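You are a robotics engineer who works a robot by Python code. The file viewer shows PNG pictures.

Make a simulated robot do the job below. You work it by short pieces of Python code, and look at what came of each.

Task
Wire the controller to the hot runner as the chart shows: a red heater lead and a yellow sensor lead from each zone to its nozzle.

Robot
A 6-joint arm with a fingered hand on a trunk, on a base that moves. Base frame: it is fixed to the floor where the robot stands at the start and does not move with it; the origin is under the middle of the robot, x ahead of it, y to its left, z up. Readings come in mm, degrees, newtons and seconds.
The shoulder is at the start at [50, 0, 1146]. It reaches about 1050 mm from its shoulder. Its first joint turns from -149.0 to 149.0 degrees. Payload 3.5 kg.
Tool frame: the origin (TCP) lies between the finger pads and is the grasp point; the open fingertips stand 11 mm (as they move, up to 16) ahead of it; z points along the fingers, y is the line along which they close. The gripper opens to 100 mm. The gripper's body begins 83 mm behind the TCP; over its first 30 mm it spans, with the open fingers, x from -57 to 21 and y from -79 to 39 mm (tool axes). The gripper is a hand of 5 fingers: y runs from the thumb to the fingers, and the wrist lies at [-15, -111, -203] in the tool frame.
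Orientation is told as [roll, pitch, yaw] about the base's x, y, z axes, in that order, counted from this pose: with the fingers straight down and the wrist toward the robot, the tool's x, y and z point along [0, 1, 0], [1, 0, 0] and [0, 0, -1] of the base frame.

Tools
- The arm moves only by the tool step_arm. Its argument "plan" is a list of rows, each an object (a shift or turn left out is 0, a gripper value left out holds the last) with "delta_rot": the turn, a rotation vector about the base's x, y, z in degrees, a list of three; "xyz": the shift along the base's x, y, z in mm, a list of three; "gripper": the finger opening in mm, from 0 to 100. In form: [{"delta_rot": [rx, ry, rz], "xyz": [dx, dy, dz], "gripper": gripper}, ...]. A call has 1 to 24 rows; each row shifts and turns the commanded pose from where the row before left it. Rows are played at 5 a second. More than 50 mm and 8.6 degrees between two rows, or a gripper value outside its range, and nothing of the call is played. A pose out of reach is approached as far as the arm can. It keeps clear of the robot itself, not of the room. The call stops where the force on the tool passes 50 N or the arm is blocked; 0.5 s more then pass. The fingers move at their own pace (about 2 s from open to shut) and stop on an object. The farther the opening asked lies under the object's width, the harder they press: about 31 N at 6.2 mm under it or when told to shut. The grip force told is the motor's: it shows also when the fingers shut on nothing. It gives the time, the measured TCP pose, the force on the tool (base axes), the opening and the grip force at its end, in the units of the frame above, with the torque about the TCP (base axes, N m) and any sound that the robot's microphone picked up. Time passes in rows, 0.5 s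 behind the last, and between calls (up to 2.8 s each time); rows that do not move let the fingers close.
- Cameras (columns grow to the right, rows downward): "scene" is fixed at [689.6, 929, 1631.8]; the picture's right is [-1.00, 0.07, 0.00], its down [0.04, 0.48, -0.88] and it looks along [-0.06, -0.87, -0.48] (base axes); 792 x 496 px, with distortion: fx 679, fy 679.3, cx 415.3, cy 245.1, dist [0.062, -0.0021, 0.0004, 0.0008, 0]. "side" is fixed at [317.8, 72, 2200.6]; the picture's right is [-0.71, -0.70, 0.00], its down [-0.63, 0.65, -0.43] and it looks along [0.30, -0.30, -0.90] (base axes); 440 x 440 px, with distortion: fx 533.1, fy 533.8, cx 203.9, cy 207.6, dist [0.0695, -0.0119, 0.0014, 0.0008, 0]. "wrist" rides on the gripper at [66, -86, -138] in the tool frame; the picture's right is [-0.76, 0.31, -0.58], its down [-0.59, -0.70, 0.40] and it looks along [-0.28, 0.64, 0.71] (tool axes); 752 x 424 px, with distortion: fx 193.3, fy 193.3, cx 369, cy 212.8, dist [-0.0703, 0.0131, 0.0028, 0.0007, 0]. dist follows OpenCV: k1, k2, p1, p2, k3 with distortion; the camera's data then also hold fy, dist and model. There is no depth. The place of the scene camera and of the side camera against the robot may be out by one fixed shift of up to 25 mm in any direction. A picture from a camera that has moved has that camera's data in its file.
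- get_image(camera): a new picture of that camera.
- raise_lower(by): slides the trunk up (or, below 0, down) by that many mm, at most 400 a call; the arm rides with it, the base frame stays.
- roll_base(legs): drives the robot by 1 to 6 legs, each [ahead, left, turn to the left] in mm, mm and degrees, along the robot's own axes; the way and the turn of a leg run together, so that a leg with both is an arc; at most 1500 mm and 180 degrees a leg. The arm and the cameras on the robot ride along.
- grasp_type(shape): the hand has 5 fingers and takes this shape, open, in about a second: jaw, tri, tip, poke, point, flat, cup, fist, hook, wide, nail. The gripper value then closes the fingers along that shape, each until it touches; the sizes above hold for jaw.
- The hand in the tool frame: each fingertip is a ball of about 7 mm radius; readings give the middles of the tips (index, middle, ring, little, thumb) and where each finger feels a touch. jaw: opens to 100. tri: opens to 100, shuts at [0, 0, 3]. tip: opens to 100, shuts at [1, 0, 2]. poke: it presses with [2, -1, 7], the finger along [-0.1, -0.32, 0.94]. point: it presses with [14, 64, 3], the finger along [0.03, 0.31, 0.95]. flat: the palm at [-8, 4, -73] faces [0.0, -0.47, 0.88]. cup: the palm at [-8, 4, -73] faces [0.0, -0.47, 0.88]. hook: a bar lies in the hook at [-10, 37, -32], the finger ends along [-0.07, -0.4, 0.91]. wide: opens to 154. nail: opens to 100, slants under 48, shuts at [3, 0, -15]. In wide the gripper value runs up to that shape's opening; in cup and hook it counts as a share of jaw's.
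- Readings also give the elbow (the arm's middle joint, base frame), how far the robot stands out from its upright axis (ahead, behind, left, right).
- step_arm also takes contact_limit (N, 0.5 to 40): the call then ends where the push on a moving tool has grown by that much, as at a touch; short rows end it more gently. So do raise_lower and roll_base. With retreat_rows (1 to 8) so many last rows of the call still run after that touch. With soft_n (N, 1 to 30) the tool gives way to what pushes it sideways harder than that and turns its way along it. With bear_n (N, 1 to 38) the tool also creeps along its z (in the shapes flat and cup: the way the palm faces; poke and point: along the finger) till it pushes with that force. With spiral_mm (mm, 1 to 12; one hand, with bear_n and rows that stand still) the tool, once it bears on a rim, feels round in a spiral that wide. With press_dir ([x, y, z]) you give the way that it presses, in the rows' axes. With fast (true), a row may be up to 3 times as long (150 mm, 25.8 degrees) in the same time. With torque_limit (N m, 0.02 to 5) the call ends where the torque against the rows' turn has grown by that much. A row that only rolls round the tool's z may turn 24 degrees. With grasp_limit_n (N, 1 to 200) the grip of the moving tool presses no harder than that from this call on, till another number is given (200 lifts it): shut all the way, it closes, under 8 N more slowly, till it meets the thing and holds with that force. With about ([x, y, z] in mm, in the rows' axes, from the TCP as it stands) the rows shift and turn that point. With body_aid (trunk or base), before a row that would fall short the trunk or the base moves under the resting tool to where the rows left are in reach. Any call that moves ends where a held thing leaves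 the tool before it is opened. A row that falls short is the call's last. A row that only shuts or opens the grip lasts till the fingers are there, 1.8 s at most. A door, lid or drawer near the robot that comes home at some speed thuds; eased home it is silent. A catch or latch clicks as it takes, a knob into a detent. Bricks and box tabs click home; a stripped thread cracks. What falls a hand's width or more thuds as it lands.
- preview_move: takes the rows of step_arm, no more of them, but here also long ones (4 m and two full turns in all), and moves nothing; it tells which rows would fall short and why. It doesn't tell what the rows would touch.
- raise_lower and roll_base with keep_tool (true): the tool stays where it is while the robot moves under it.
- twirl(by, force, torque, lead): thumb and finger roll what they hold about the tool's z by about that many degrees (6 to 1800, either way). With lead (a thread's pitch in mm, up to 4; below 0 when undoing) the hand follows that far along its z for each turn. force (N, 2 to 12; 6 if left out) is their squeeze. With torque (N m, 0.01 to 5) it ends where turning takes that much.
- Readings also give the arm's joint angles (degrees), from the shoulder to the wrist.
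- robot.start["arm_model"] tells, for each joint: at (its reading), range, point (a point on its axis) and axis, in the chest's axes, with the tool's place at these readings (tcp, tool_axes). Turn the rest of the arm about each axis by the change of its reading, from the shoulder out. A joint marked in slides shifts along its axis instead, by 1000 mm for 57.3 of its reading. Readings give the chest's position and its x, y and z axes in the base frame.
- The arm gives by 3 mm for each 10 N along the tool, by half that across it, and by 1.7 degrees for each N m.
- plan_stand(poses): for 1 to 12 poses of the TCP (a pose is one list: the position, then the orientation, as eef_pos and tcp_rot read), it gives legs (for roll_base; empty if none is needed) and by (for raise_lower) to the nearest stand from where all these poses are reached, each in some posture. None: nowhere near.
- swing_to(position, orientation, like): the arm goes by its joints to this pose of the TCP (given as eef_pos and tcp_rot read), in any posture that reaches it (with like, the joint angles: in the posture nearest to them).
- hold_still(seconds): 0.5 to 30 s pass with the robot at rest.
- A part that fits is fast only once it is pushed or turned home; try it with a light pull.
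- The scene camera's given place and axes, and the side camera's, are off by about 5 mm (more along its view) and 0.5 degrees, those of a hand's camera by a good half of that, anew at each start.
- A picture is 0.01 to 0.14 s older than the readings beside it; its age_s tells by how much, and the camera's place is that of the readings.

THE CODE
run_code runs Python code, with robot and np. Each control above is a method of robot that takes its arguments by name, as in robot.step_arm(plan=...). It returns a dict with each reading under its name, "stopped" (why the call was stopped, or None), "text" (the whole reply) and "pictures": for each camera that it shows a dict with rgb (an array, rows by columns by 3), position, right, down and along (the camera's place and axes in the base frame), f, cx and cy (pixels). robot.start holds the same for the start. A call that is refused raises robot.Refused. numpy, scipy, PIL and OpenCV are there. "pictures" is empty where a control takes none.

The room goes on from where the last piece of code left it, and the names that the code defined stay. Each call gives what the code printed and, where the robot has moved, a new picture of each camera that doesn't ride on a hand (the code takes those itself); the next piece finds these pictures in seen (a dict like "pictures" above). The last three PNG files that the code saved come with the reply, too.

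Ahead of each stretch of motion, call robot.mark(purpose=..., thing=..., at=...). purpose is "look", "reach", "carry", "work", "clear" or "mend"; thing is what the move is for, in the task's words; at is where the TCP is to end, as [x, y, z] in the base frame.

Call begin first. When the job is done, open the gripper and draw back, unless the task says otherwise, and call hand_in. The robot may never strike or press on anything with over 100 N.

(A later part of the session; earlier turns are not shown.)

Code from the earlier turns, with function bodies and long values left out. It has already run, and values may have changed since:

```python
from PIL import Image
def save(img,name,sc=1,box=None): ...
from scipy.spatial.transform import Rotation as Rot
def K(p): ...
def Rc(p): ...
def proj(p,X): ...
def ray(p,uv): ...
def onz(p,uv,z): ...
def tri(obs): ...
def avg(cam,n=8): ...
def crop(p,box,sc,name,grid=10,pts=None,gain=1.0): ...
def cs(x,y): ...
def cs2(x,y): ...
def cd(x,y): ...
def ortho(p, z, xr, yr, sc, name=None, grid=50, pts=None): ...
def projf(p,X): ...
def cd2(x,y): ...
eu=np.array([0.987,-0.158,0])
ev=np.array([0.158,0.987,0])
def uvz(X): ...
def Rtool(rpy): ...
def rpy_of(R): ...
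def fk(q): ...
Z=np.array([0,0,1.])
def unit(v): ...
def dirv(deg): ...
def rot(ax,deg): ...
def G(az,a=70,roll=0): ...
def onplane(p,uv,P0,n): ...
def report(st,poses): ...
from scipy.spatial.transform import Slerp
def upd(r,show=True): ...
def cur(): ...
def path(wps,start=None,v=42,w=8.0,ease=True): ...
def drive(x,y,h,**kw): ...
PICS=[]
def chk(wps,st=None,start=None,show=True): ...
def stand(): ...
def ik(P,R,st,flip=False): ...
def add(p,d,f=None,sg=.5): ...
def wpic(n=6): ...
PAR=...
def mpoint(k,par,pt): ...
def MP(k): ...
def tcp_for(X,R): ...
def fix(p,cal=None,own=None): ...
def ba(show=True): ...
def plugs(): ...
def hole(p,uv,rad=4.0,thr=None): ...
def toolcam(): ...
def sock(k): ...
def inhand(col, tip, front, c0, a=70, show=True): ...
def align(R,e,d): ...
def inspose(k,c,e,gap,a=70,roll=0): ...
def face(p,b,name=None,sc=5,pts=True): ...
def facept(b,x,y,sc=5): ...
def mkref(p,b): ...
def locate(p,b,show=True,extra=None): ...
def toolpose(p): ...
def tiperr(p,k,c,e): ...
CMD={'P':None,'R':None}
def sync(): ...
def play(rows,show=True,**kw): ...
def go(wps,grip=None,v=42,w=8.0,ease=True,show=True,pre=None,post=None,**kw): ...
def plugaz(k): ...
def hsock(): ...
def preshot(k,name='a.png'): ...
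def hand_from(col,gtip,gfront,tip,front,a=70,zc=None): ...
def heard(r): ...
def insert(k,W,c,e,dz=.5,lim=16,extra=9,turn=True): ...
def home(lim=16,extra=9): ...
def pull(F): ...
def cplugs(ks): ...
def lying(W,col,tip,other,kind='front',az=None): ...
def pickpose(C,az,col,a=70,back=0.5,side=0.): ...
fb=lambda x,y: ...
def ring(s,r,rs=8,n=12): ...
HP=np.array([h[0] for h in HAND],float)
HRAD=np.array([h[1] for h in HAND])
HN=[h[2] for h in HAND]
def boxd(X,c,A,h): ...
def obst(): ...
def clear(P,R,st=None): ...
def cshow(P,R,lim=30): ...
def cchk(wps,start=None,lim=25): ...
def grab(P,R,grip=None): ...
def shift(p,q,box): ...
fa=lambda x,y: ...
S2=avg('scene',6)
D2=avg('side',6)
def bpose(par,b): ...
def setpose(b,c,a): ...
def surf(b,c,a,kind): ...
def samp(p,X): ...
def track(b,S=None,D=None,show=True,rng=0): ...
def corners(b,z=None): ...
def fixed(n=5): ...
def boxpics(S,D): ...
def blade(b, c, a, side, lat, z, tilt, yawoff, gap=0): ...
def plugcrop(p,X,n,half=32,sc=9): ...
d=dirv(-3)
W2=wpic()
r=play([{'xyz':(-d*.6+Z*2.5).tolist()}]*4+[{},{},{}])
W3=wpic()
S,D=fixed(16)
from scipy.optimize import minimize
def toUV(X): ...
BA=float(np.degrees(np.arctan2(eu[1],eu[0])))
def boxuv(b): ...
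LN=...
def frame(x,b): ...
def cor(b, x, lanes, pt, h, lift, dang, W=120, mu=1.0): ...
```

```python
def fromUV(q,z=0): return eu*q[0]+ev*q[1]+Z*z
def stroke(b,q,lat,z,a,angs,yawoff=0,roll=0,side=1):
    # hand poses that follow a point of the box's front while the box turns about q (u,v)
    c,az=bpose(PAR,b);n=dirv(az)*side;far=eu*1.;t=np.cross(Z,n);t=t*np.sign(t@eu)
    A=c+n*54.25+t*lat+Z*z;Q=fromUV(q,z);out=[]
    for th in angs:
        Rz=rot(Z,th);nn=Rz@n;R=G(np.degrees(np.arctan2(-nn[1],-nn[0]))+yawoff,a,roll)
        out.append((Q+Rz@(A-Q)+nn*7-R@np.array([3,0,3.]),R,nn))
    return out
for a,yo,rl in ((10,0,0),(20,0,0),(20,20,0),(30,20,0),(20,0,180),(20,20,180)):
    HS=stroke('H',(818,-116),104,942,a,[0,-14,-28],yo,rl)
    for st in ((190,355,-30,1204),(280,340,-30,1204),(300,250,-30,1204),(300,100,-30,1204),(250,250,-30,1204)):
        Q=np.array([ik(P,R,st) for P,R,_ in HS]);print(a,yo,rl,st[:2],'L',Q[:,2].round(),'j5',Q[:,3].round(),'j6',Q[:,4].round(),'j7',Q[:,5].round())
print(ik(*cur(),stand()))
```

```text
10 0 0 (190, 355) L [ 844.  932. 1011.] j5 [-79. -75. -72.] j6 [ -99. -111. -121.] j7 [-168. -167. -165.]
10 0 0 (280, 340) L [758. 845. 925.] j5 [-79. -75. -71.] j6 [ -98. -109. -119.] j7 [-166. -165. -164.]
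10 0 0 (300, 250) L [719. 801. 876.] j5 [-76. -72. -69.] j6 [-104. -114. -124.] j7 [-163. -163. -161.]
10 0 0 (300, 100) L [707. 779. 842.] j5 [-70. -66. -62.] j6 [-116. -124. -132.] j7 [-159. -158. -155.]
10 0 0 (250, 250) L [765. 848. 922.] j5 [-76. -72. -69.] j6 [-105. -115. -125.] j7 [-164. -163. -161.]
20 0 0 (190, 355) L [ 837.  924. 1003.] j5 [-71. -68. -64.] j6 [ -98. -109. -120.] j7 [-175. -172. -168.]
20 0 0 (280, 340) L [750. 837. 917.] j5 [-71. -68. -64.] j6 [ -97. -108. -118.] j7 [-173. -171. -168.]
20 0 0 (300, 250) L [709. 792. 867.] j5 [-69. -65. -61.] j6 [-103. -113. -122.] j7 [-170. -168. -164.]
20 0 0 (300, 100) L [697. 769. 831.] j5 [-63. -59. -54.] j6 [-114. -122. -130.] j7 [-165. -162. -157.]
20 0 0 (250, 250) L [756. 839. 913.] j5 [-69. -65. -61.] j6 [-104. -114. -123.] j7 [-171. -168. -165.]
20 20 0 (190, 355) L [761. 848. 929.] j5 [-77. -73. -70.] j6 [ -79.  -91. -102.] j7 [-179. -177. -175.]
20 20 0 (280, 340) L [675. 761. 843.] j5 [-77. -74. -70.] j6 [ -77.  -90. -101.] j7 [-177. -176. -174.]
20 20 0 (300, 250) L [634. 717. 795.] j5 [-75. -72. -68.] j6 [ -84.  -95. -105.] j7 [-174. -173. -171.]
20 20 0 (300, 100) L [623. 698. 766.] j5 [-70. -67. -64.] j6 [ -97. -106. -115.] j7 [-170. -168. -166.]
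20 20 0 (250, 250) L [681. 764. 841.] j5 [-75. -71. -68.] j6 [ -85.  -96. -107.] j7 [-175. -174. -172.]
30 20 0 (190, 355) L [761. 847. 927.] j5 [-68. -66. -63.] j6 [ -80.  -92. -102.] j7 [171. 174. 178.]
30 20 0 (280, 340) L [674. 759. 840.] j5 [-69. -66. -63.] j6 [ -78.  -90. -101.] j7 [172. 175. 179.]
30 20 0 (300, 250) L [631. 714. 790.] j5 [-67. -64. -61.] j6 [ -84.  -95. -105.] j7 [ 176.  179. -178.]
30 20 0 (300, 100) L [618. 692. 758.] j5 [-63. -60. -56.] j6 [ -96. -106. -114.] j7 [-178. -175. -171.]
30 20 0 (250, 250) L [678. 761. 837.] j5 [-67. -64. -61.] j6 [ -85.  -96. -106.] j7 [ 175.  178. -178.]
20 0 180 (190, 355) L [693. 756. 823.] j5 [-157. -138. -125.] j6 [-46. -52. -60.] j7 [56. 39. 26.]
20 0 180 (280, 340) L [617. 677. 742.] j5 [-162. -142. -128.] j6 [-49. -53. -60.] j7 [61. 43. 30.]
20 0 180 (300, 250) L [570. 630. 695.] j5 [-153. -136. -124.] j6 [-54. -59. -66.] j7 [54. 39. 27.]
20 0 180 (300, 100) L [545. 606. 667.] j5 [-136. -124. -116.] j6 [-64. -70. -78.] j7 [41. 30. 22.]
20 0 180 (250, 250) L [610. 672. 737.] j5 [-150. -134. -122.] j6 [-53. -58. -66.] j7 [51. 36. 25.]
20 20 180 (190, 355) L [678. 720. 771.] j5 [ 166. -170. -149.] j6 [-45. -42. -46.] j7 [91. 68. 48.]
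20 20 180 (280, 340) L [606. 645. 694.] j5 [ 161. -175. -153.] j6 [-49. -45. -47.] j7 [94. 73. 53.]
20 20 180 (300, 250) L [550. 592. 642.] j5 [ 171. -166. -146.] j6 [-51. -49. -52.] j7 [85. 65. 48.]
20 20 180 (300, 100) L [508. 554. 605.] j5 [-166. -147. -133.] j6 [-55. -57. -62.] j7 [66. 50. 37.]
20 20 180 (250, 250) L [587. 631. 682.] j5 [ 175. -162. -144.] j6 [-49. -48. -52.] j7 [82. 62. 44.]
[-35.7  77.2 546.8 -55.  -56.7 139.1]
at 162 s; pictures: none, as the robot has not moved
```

```python
for st in ((255,-57,-30,1204),(300,-20,-30,1204),(320,0,-30,1204),(320,-80,-30,1204)):
    print(st,'u',toUV(st[:2]).round())
    for nm,HS in (('H',stroke('H',(818,-116),104,942,15,[0,-14,-28],0,180)),('H10',stroke('H',(818,-116),104,942,15,[0,-14,-28],10,180)),('Cfar',stroke('C',(893,-185),104,942,15,[0,7,14])),('Cnear',stroke('C',(980,-205),-104,942,15,[10,0,-5]))):
        Q=np.array([ik(P,R,st) for P,R,_ in HS]);print('  ',nm,'j1',(Q[:,0]).round(),'L',Q[:,2].round(),'j5',Q[:,3].round(),'j6',Q[:,4].round(),'j7',Q[:,5].round(),[{k:(round(v[0]),v[1]) for k,v in clear(P,R,st).items() if v[0]<30} for P,R,_ in HS[:1]])
print(list(zip(HN,np.round(HP).tolist(),HRAD)))
```

```text
(255, -57, -30, 1204) u [261. -16.]
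   H j1 [-46. -44. -40.] L [590. 651. 707.] j5 [-117. -109. -104.] j6 [-72. -79. -88.] j7 [29. 22. 17.] [{'H': (15, 'thumb'), 'board': (-39, 'cam')}]
   H10 j1 [-44. -42. -40.] L [559. 616. 670.] j5 [-126. -116. -109.] j6 [-64. -71. -79.] j7 [36. 27. 21.] [{'H': (9, 'thumb'), 'board': (-39, 'cam')}]
   Cfar j1 [19. 17. 15.] L [732. 761. 788.] j5 [82. 81. 79.] j6 [-74. -79. -84.] j7 [-25. -25. -25.] [{'C': (15, 'thumb')}]
   Cnear j1 [29. 28. 27.] L [626. 562. 530.] j5 [77. 81. 83.] j6 [-91. -82. -76.] j7 [-31. -32. -33.] [{}]
(300, -20, -30, 1204) u [299.  28.]
   H j1 [-44. -41. -37.] L [545. 605. 662.] j5 [-119. -111. -106.] j6 [-71. -78. -86.] j7 [32. 25. 19.] [{'H': (15, 'thumb'), 'board': (-39, 'cam')}]
   H10 j1 [-41. -39. -37.] L [516. 572. 626.] j5 [-130. -119. -111.] j6 [-63. -70. -77.] j7 [41. 31. 24.] [{'H': (9, 'thumb'), 'board': (-39, 'cam')}]
   Cfar j1 [23. 22. 20.] L [732. 760. 785.] j5 [81. 80. 78.] j6 [-78. -83. -88.] j7 [-25. -26. -26.] [{'C': (15, 'thumb')}]
   Cnear j1 [34. 35. 34.] L [636. 572. 540.] j5 [75. 78. 80.] j6 [-97. -87. -82.] j7 [-32. -33. -33.] [{}]
(320, 0, -30, 1204) u [316.  51.]
   H j1 [-42. -39. -35.] L [525. 585. 642.] j5 [-121. -113. -107.] j6 [-70. -77. -84.] j7 [35. 26. 21.] [{'H': (15, 'thumb'), 'board': (-39, 'cam')}]
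   H10 j1 [-39. -37. -35.] L [497. 553. 607.] j5 [-132. -121. -113.] j6 [-63. -69. -76.] j7 [43. 33. 25.] [{'H': (9, 'thumb'), 'board': (-39, 'cam')}]
   Cfar j1 [26. 24. 22.] L [737. 763. 788.] j5 [81. 79. 78.] j6 [-80. -85. -90.] j7 [-26. -26. -26.] [{'C': (15, 'thumb')}]
   Cnear j1 [37. 37. 37.] L [645. 581. 549.] j5 [74. 77. 79.] j6 [-99. -90. -85.] j7 [-33. -33. -33.] [{}]
(320, -80, -30, 1204) u [328. -28.]
   H j1 [-52. -48. -43.] L [544. 601. 654.] j5 [-114. -108. -103.] j6 [-77. -84. -91.] j7 [29. 23. 18.] [{'H': (15, 'thumb'), 'board': (-39, 'cam')}]
   H10 j1 [-50. -47. -43.] L [513. 567. 618.] j5 [-123. -114. -108.] j6 [-69. -76. -83.] j7 [36. 28. 22.] [{'H': (9, 'thumb'), 'board': (-39, 'cam')}]
   Cfar j1 [22. 20. 18.] L [676. 704. 730.] j5 [82. 80. 79.] j6 [-76. -81. -86.] j7 [-27. -27. -27.] [{'C': (15, 'thumb')}]
   Cnear j1 [33. 34. 33.] L [578. 515. 484.] j5 [75. 79. 81.] j6 [-95. -86. -81.] j7 [-34. -35. -36.] [{}]
[('kn', [13.0, 28.0, -66.0], np.float64(11.0)), ('kn', [-7.0, 28.0, -70.0], np.float64(11.0)), ('kn', [-27.0, 26.0, -70.0], np.float64(11.0)), ('kn', [-47.0, 22.0, -72.0], np.float64(11.0)), ('palm', [6.0, -5.0, -92.0], np.float64(17.0)), ('palm', [-41.0, -5.0, -92.0], np.float64(17.0)), ('palm', [-18.0, -5.0, -92.0], np.float64(18.0)), ('heel', [0.0, -35.0, -112.0], np.float64(20.0)), ('heel', [-34.0, -35.0, -112.0], np.float64(20.0)), ('thumb', [6.0, -35.0, -80.0], np.float64(17.0)), ('thumb', [4.0, -35.0, -60.0], np.float64(15.0)), ('thumb', [3.0, -34.0, -42.0], np.float64(12.0)), ('thumb', [1.0, -30.0, -15.0], np.float64(10.0)), ('pip', [7.0, 30.0, -30.0], np.float64(9.0)), ('pip', [-8.0, 30.0, -28.0], np.float64(9.0)), ('pip', [-26.0, 28.0, -32.0], np.float64(9.0)), ('pip', [-44.0, 24.0, -42.0], np.float64(9.0)), ('curl', [-9.0, -11.0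, -32.0], np.float64(7.5)), ('curl', [-23.0, -17.0, -41.0], np.float64(7.5)), ('curl', [-33.0, -17.0, -49.0], np.float64(7.5)), ('cam', [69.0, -93.0, -146.0], np.float64(19.0)), ('cam', [40.0, -90.0, -152.0], np.float64(10.0)), ('j6', [-15.0, -111.0, -203.0], np.float64(48.0)), ('wrist', [12.0, -54.0, -127.0], np.float64(8.0)), ('wrist', [8.0, -43.0, -135.0], np.float64(8.0)), ('wrist', [-1.0, -35.0, -141.0], np.float64(8.0)), ('wrist', [-15.0, -33.0, -143.0], np.float64(8.0)), ('wrist', [-28.0, -35.0, -141.0], np.float64(8.0)), ('wrist', [-38.0, -43.0, -135.0], np.float64(8.0)), ('wrist', [-42.0, -54.0, -127.0], np.float64(8.0)), ('wrist', [-38.0, -65.0, -119.0], np.float64(8.0)), ('wrist', [-29.0, -73.0, -113.0], np.float64(8.0)), ('wrist', [-15.0, -76.0, -111.0], np.float64(8.0)), ('wrist', [-1.0, -73.0, -113.0], np.float64(8.0)), ('wrist', [8.0, -65.0, -119.0], np.float64(8.0)), ('wrist', [13.0, -64.0, -141.0], np.float64(8.0)), ('wrist', [9.0, -53.0, -149.0], np.float64(8.0)), ('wrist', [-1.0, -45.0, -155.0], np.float64(8.0)), ('wrist', [-15.0, -42.0, -157.0], np.float64(8.0)), ('wrist', [-29.0, -45.0, -155.0], np.float64(8.0)), ('wrist', [-39.0, -53.0, -149.0], np.float64(8.0)), ('wrist', [-43.0, -64.0, -141.0], np.float64(8.0)), ('wrist', [-39.0, -76.0, -132.0], np.float64(8.0)), ('wrist', [-29.0, -84.0, -126.0], np.float64(8.0)), ('wrist', [-15.0, -87.0, -124.0], np.float64(8.0)), ('wrist', [-1.0, -84.0, -126.0], np.float64(8.0)), ('wrist', [9.0, -76.0, -132.0], np.float64(8.0)), ('wrist', [15.0, -75.0, -155.0], np.float64(8.0)), ('wrist', [11.0, -63.0, -164.0], np.float64(8.0)), ('wrist', [0.0, -54.0, -171.0], np.float64(8.0)), ('wrist', [-15.0, -51.0, -173.0], np.float64(8.0)), ('wrist', [-30.0, -54.0, -171.0], np.float64(8.0)), ('wrist', [-41.0, -63.0, -164.0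], np.float64(8.0)), ('wrist', [-45.0, -75.0, -155.0], np.float64(8.0)), ('wrist', [-41.0, -87.0, -146.0], np.float64(8.0)), ('wrist', [-30.0, -96.0, -139.0], np.float64(8.0)), ('wrist', [-15.0, -99.0, -137.0], np.float64(8.0)), ('wrist', [0.0, -96.0, -139.0], np.float64(8.0)), ('wrist', [11.0, -87.0, -146.0], np.float64(8.0)), ('wrist', [15.0, -87.0, -171.0], np.float64(8.0)), ('wrist', [11.0, -75.0, -180.0], np.float64(8.0)), ('wrist', [0.0, -66.0, -187.0], np.float64(8.0)), ('wrist', [-15.0, -63.0, -189.0], np.float64(8.0)), ('wrist', [-30.0, -66.0, -187.0], np.float64(8.0)), ('wrist', [-41.0, -75.0, -180.0], np.float64(8.0)), ('wrist', [-45.0, -87.0, -171.0], np.float64(8.0)), ('wrist', [-41.0, -99.0, -162.0], np.float64(8.0)), ('wrist', [-30.0, -108.0, -155.0], np.float64(8.0)), ('wrist', [-15.0, -111.0, -153.0], np.float64(8.0)), ('wrist', [0.0, -108.0, -155.0], np.float64(8.0)), ('wrist', [11.0, -99.0, -162.0], np.float64(8.0))]
at 162 s; pictures: none, as the robot has not moved
```

```python
st=(255,-57,-30,1204)
for a in (-15,-22,-30):
  for yo in (0,10):
    HS=stroke('H',(818,-116),104,945,a,[0,-14,-28],yo,180)
    Q=np.array([ik(P,R,st) for P,R,_ in HS]);print(a,yo,'L',Q[:,2].round(),'j5',Q[:,3].round(),'j6',Q[:,4].round(),'j7',Q[:,5].round(),[{k:(round(v[0]),v[1]) for k,v in clear(P,R,st).items() if v[0]<45} for P,R,_ in HS[::2]],'cam',(HS[0][0]+HS[0][1]@np.array([69,-93,-146])).round())
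```

```text
-15 0 L [542. 605. 664.] j5 [-89. -84. -81.] j6 [-57. -68. -78.] j7 [26. 24. 24.] [{'H': (14, 'thumb'), 'board': (41, 'cam')}, {'H': (-16, 'thumb'), 'noz': (28, 'curl'), 'board': (41, 'cam')}] cam [811.  20. 920.]
-15 10 L [510. 570. 627.] j5 [-94. -88. -84.] j6 [-46. -57. -68.] j7 [28. 24. 23.] [{'H': (8, 'thumb'), 'board': (41, 'cam')}, {'H': (-21, 'thumb'), 'noz': (21, 'curl'), 'board': (41, 'cam')}] cam [788.  -2. 920.]
-22 0 L [534. 596. 653.] j5 [-81. -78. -75.] j6 [-54. -65. -75.] j7 [24. 24. 25.] [{'H': (13, 'thumb')}, {'H': (-16, 'thumb'), 'noz': (23, 'curl')}] cam [811.  22. 940.]
-22 10 L [503. 562. 617.] j5 [-85. -81. -78.] j6 [-42. -54. -65.] j7 [23. 22. 23.] [{'H': (7, 'thumb')}, {'H': (-21, 'thumb'), 'noz': (16, 'curl')}] cam [787.  -0. 940.]
-30 0 L [525. 585. 640.] j5 [-72. -71. -69.] j6 [-51. -62. -72.] j7 [20. 23. 25.] [{'H': (12, 'thumb')}, {'H': (-17, 'thumb'), 'noz': (19, 'curl')}] cam [811.  21. 962.]
-30 10 L [497. 554. 607.] j5 [-73. -71. -70.] j6 [-39. -51. -62.] j7 [16. 19. 22.] [{'H': (6, 'thumb')}, {'H': (-21, 'thumb'), 'noz': (13, 'curl')}] cam [787.  -1. 962.]
at 162 s; pictures: none, as the robot has not moved
```

```python
HS=stroke('H',(818,-116),104,945,-20,np.arange(0,-30.1,-1.),0,180)
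P1,R1_,n1=HS[0]
off=np.array([255,-57,0])-np.r_[stand()[:2],0]
Pt=P1+n1*60+Z*28-off
Rm=Slerp([0,1],Rot.from_matrix([CMD['R'],R1_]))([.08,.5]).as_matrix()
wps=[(np.array([668,-200,948.]),Rm[0]),(np.array([640,-150,985.]),Rm[1]),(Pt,R1_)]
print(Pt,P1);cchk(wps,lim=45)
rows,Ps,Rs=path(wps,(CMD['P'],CMD['R']))
for p_,r_ in list(zip(Ps,Rs))[::2]: print(p_.round(),ik(p_,r_,stand()).round(),{k:(round(v[0]),v[1]) for k,v in clear(p_,r_).items() if v[0]<45})
for s in np.linspace(0,1,6): print({k:(round(v[0]),v[1]) for k,v in clear(Pt+off*s,R1_,(stand()[0]+off[0]*s,stand()[1]+off[1]*s,-30,1204)).items() if v[0]<70})
```

```text
[ 659.4 -114.   976.8] [ 926.  -124.2  948.8]
rows 19 ok min [-51.3  74.5 498.4 -80.1 -67.5  21.6] max [-35.3  79.3 547.7 -55.2 -54.9 138.2]
clearance {'H': (-12, 'thumb', 0), 'noz': (33, 'pip', 0), 'H_Y4': (38, 'thumb', 0)}
[ 718. -203.  949.] [-35.  78. 548. -55. -55. 138.] {'H': (-12, 'thumb'), 'noz': (33, 'pip'), 'H_Y4': (38, 'thumb')}
[ 667. -200.  948.] [-37.  76. 505. -58. -57. 130.] {'H': (39, 'thumb')}
[ 654. -189.  955.] [-39.  77. 499. -61. -60. 117.] {}
[ 645. -174.  969.] [-42.  78. 498. -64. -64. 103.] {}
[ 641. -159.  981.] [-45.  79. 502. -67. -66.  90.] {'H': (44, 'pip')}
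[ 640. -147.  985.] [-47.  79. 508. -70. -67.  77.] {'H': (44, 'pip')}
[ 641. -138.  985.] [-48.  78. 515. -73. -67.  64.] {}
[ 644. -129.  984.] [-50.  77. 522. -76. -66.  51.] {}
[ 649. -121.  982.] [-51.  76. 528. -78. -65.  38.] {}
[ 657. -115.  978.] [-51.  75. 536. -80. -62.  25.] {}
{}
{'H': (66, 'thumb')}
{'H': (66, 'thumb'), 'H_Y4': (64, 'thumb'), 'H_Y3': (69, 'thumb')}
{'H': (68, 'thumb'), 'H_Y3': (65, 'thumb')}
{}
{}
at 162 s; pictures: none, as the robot has not moved
```

```python
robot.mark(purpose='mend',thing='hot runner, far front corner, to swivel it off the pinned leads',at=(P1+n1*8).tolist())
rows,_,_=path(wps,(CMD['P'],CMD['R']));rows[2]['gripper']=0
r=play(rows)
drive(255,-57,-30);sync()
S,D=fixed();track('H',S,D);track('C',S,D)
W=wpic();print(r['fingertips']);crop(W,(0,0,752,424),2,'a.png',grid=50,gain=1.2)
```

```text
t 166.7 pos [664.4, -109.7, 975.6] rpy [-69.9, -0.2, 8.5] F [-0.3, 0.6, 0.3] w 0.0 30.7 q [-51.1, 74.5, 0.0, 3.4, -80.2, -61.1, 21.9]  
    joints allow a turn about the tool's z of: [100.0, -80.0]
t 169.1 pos [920.7, -63.1, 974.8] rpy [-69.8, -0.3, 8.5] F [-0.2, -0.5, 0.3] w 0.0 31.1 q [-51.1, 74.5, 0.0, 3.4, -80.2, -61.1, 22.0]  
base (253.4, -58.5, -30.04692149448845, 1202.4)
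H centre [ 830.9 -201.1] az 97.7 | moved 12.3 mm (u -2.6, v -12.0), turned 7.2 res 0.015
C centre [ 874.1 -368.3] az -114.0 | moved 3.8 mm (u 3.7, v -0.5), turned 0.6 res 0.008
[[5.8, 5.9, 2.3], [-9.5, -0.9, 2.3], [-22.9, -18.9, -50.8], [-31.9, -17.8, -59.6], [0.3, -1.0, 2.0]]
at 169 s; pictures: scene, side, a.png
```

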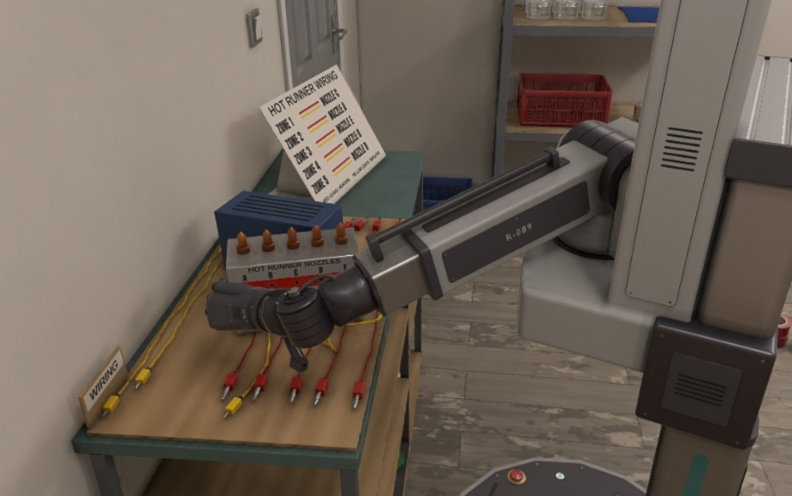

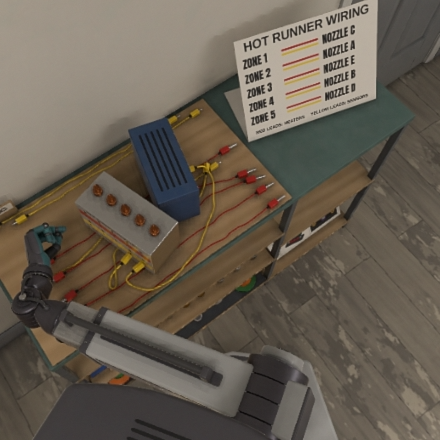

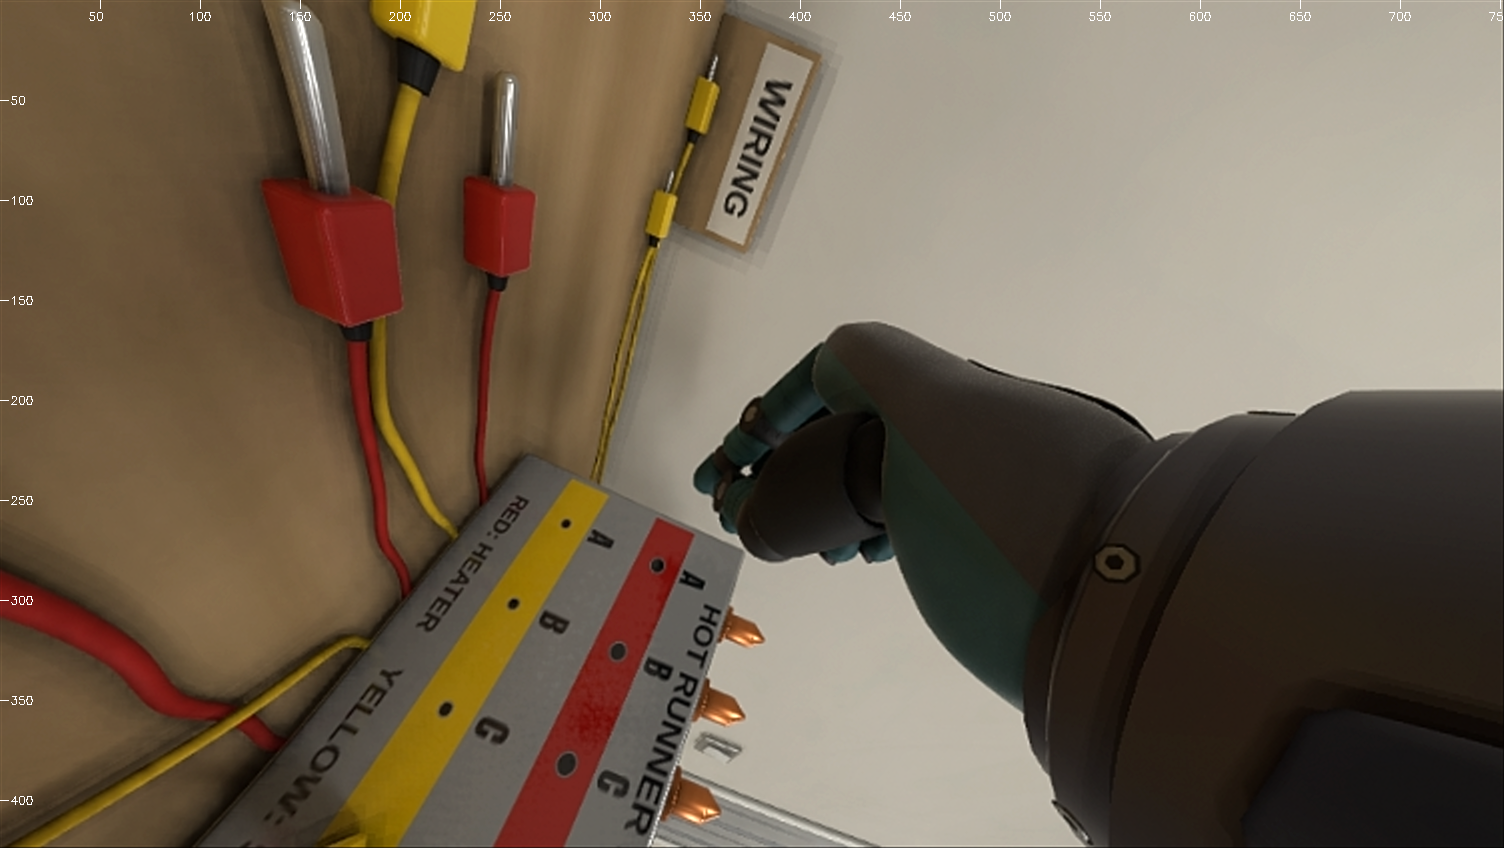

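```python
robot.mark(purpose='work',thing='hot runner, swivelled so the pinned leads reach',at=HS[25][0].tolist())
rows,_,_=path([(P1+n1*12,R1_)],(CMD['P'],CMD['R']),v=25)
rows+=[{'xyz':(-n1*4).tolist()}]*3+[{'xyz':(-n1*2.3+Z*1.3).tolist()}]*6+[{},{},{}]
r=play(rows)
F=np.array(r['mean force']);print('push %.1f lift %.1f side %.1f'%(F@n1,-F[2],F@np.cross(Z,n1)),r['moment'],r['fingertips'])
S,D=fixed();track('H',S,D)
W=wpic();crop(W,(0,0,752,424),2,'a.png',grid=50,gain=1.2)
```

```text
t 172.9 pos [928.2, -127.9, 957.0] rpy [-70.2, 0.0, 8.5] F [6.0, 27.5, -12.6] w 0.0 30.9 q [-43.9, 72.2, 0.0, 3.0, -83.1, -54.0, 23.3]  
    mean force: [5.86, 26.95, -13.61] | touch: [-, [-11.7, -7.8, 0.1], -, -, -] | joints allow a turn about the tool's z of: [110.0, -140.0]
push 25.8 lift 13.6 side -9.6 [-0.24, -0.01, -0.2] [[7.7, 0.2, 0.3], [-10.3, -9.1, -4.4], [-23.2, -19.7, -55.9], [-32.5, -17.3, -62.1], [0.4, 9.9, -2.7]]
H centre [ 832.2 -206.6] az 96.9 | moved 17.2 mm (u -0.5, v -17.2), turned 6.4 res 0.023
at 173 s; pictures: scene, side, a.png
```

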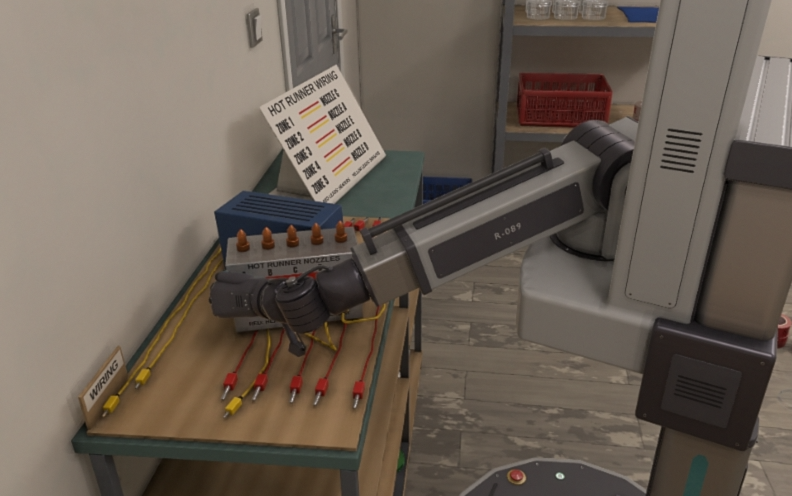

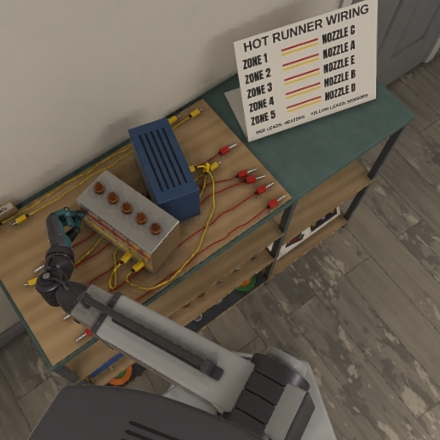

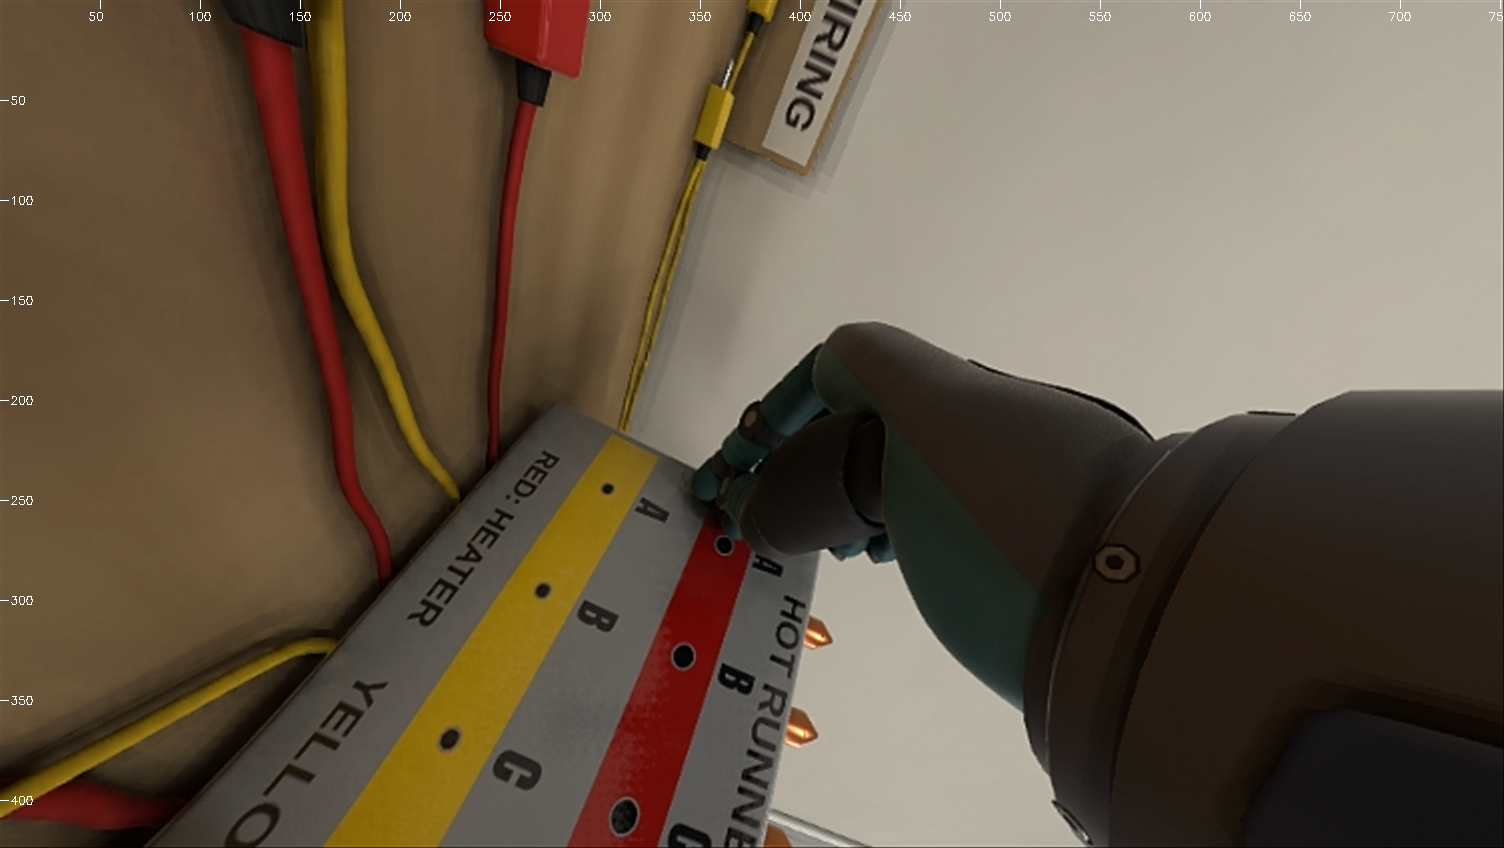

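```python
S,D=fixed(12)
for i,(x,y) in enumerate(((97,189),(111,199),(125,209),(139,219),(154,230))): print('side noz',i,shift(D2,D,(x-8,y-8,x+9,y+8)))
for i,(x,y) in enumerate(((242,241),(267,239),(292,236),(317,234),(340,232))): print('scene noz',i,shift(S2,S,(x-9,y-12,x+9,y+13)))
print('ctrl',shift(D2,D,(135,125,185,185)),shift(S2,S,(215,192,300,222)))
setpose('H',np.array([830.8,-201.1,0]),97.8)
pts=np.vstack([corners('H'),corners('H',865.2),hsock()])
locate(PICS[-2],'H');W['own']=PICS[-2]['own']
o1=crop(PICS[-2],(90,180,420,424),3,None,gain=1.3,pts=proj(fix(PICS[-2]),pts));o2=crop(W,(90,180,420,424),3,None,gain=1.3,pts=proj(fix(W),pts))
Image.fromarray(np.hstack([o1,o2])).save('a.png')
locate(W,'H')
```

```text
side noz 0 ([1.590000033378601, -2.2300000190734863], 0.917)
side noz 1 ([1.350000023841858, -2.359999895095825], 0.746)
side noz 2 ([1.1699999570846558, -1.940000057220459], 0.942)
side noz 3 ([1.090000033378601, -1.7799999713897705], 0.961)
side noz 4 ([0.7300000190734863, -1.8300000429153442], 0.983)
scene noz 0 ([-0.14000000059604645, -1.8899999856948853], 0.958)
scene noz 1 ([-0.20999999344348907, -1.6799999475479126], 0.91)
scene noz 2 ([-0.4099999964237213, -1.6200000047683716], 0.86)
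scene noz 3 ([-0.38999998569488525, -1.5499999523162842], 0.788)
scene noz 4 ([-0.41999998688697815, -0.7200000286102295], 0.519)
ctrl ([0.009999999776482582, -0.33000001311302185], 0.937) ([-0.09000000357627869, -0.11999999731779099], 0.988)
own [-0.82, 0.11, 2.14, 0.01, -0.02, 0.14] corr 0.94
own [-0.36, 1.94, -2.75, -1.4, -0.19, 0.28] corr 0.87
at 173 s; pictures: a.png
```

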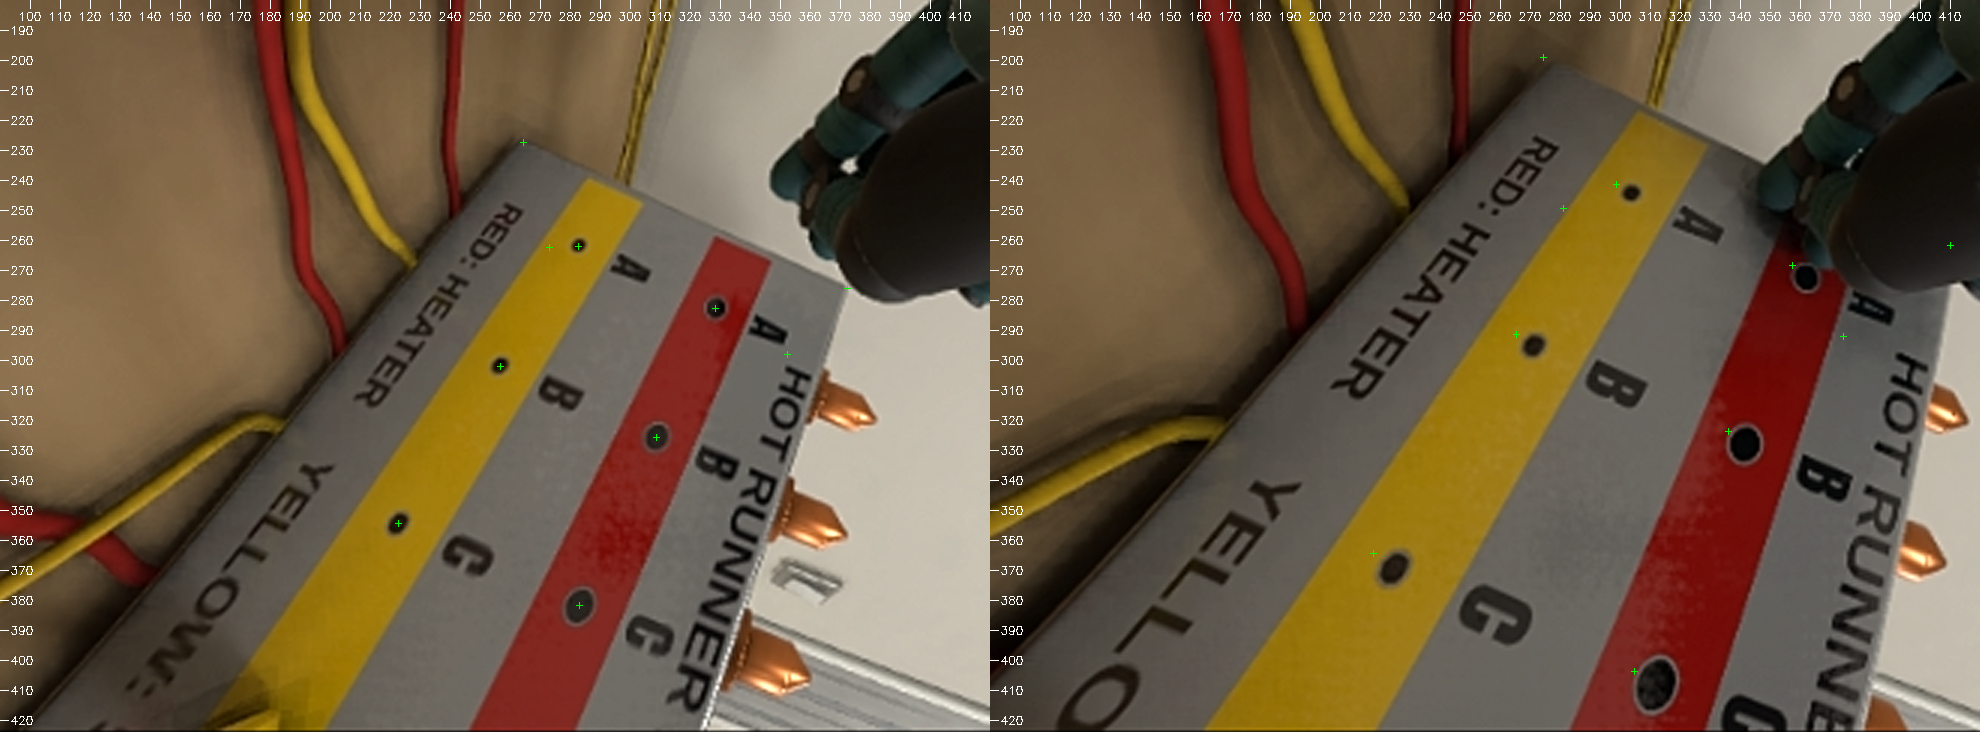

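```python
def arc(HS,i0,i1,dz=0,dn=0):
    rows=[]
    for i in range(i0,i1):
        (Pa,Ra,na),(Pb,Rb,nb)=HS[i],HS[i+1]
        rows.append({'xyz':(Pb-Pa-(nb-na)*16+(Z*dz-nb*dn)/(i1-i0)).tolist(),'delta_rot':np.degrees(Rot.from_matrix(Rb@Ra.T).as_rotvec()).tolist()})
    return rows
def nozzles(S,D,show=True):
    # nozzle places from both fixed cameras, against the tracked pose
    c,a=bpose(PAR,'H');t=np.cross(Z,dirv(a));return np.array([c+t*(i-2)*45.25+Z*1020 for i in range(5)])
def report(r,n):
    F=np.array(r.get('mean force',r['force']));print('push %.1f lift %.1f side %.1f'%(F@n,-F[2],F@np.cross(Z,n)),r['moment'],r['fingertips'])
rows=[{'xyz':[0,0,-3.]},{'xyz':[0,0,-3.]}]+arc(HS,0,8,dz=-3)+[{},{},{}]
r=play(rows);report(r,HS[8][2])
S,D=fixed();track('H',S,D,rng=16);track('C',S,D)
W=wpic();crop(W,(0,0,752,424),2,'a.png',grid=50,gain=1.2);boxpics(S,D)
```

```text
t 176.2 pos [943.9, -140.3, 949.9] rpy [-70.5, 0.1, 0.3] F [7.7, 41.8, 2.2] w 0.0 5.3 q [-43.1, 72.8, 0.0, 5.3, -81.1, -61.2, 23.5]  
    mean force: [9.4, 41.57, 2.67] | touch: [-, [-13.7, -14.4, 0.6], -, -, -] | joints allow a turn about the tool's z of: [100.0, -80.0]
push 41.5 lift -2.7 side -9.5 [-0.41, 0.17, -0.29] [[7.7, 0.2, 0.3], [-11.2, -14.5, -5.6], [-22.4, -16.5, -46.2], [-31.9, -16.6, -53.3], [0.2, 9.3, -3.3]]
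H centre [ 835.4 -208. ] az 91.8 | moved 18.4 mm (u 2.9, v -18.1), turned 1.3 res 0.019
C centre [ 874.1 -368.8] az -114.0 | moved 3.9 mm (u 3.8, v -0.9), turned 0.6 res 0.009
at 176 s; pictures: scene, side, a.png, b.png, c.png
```

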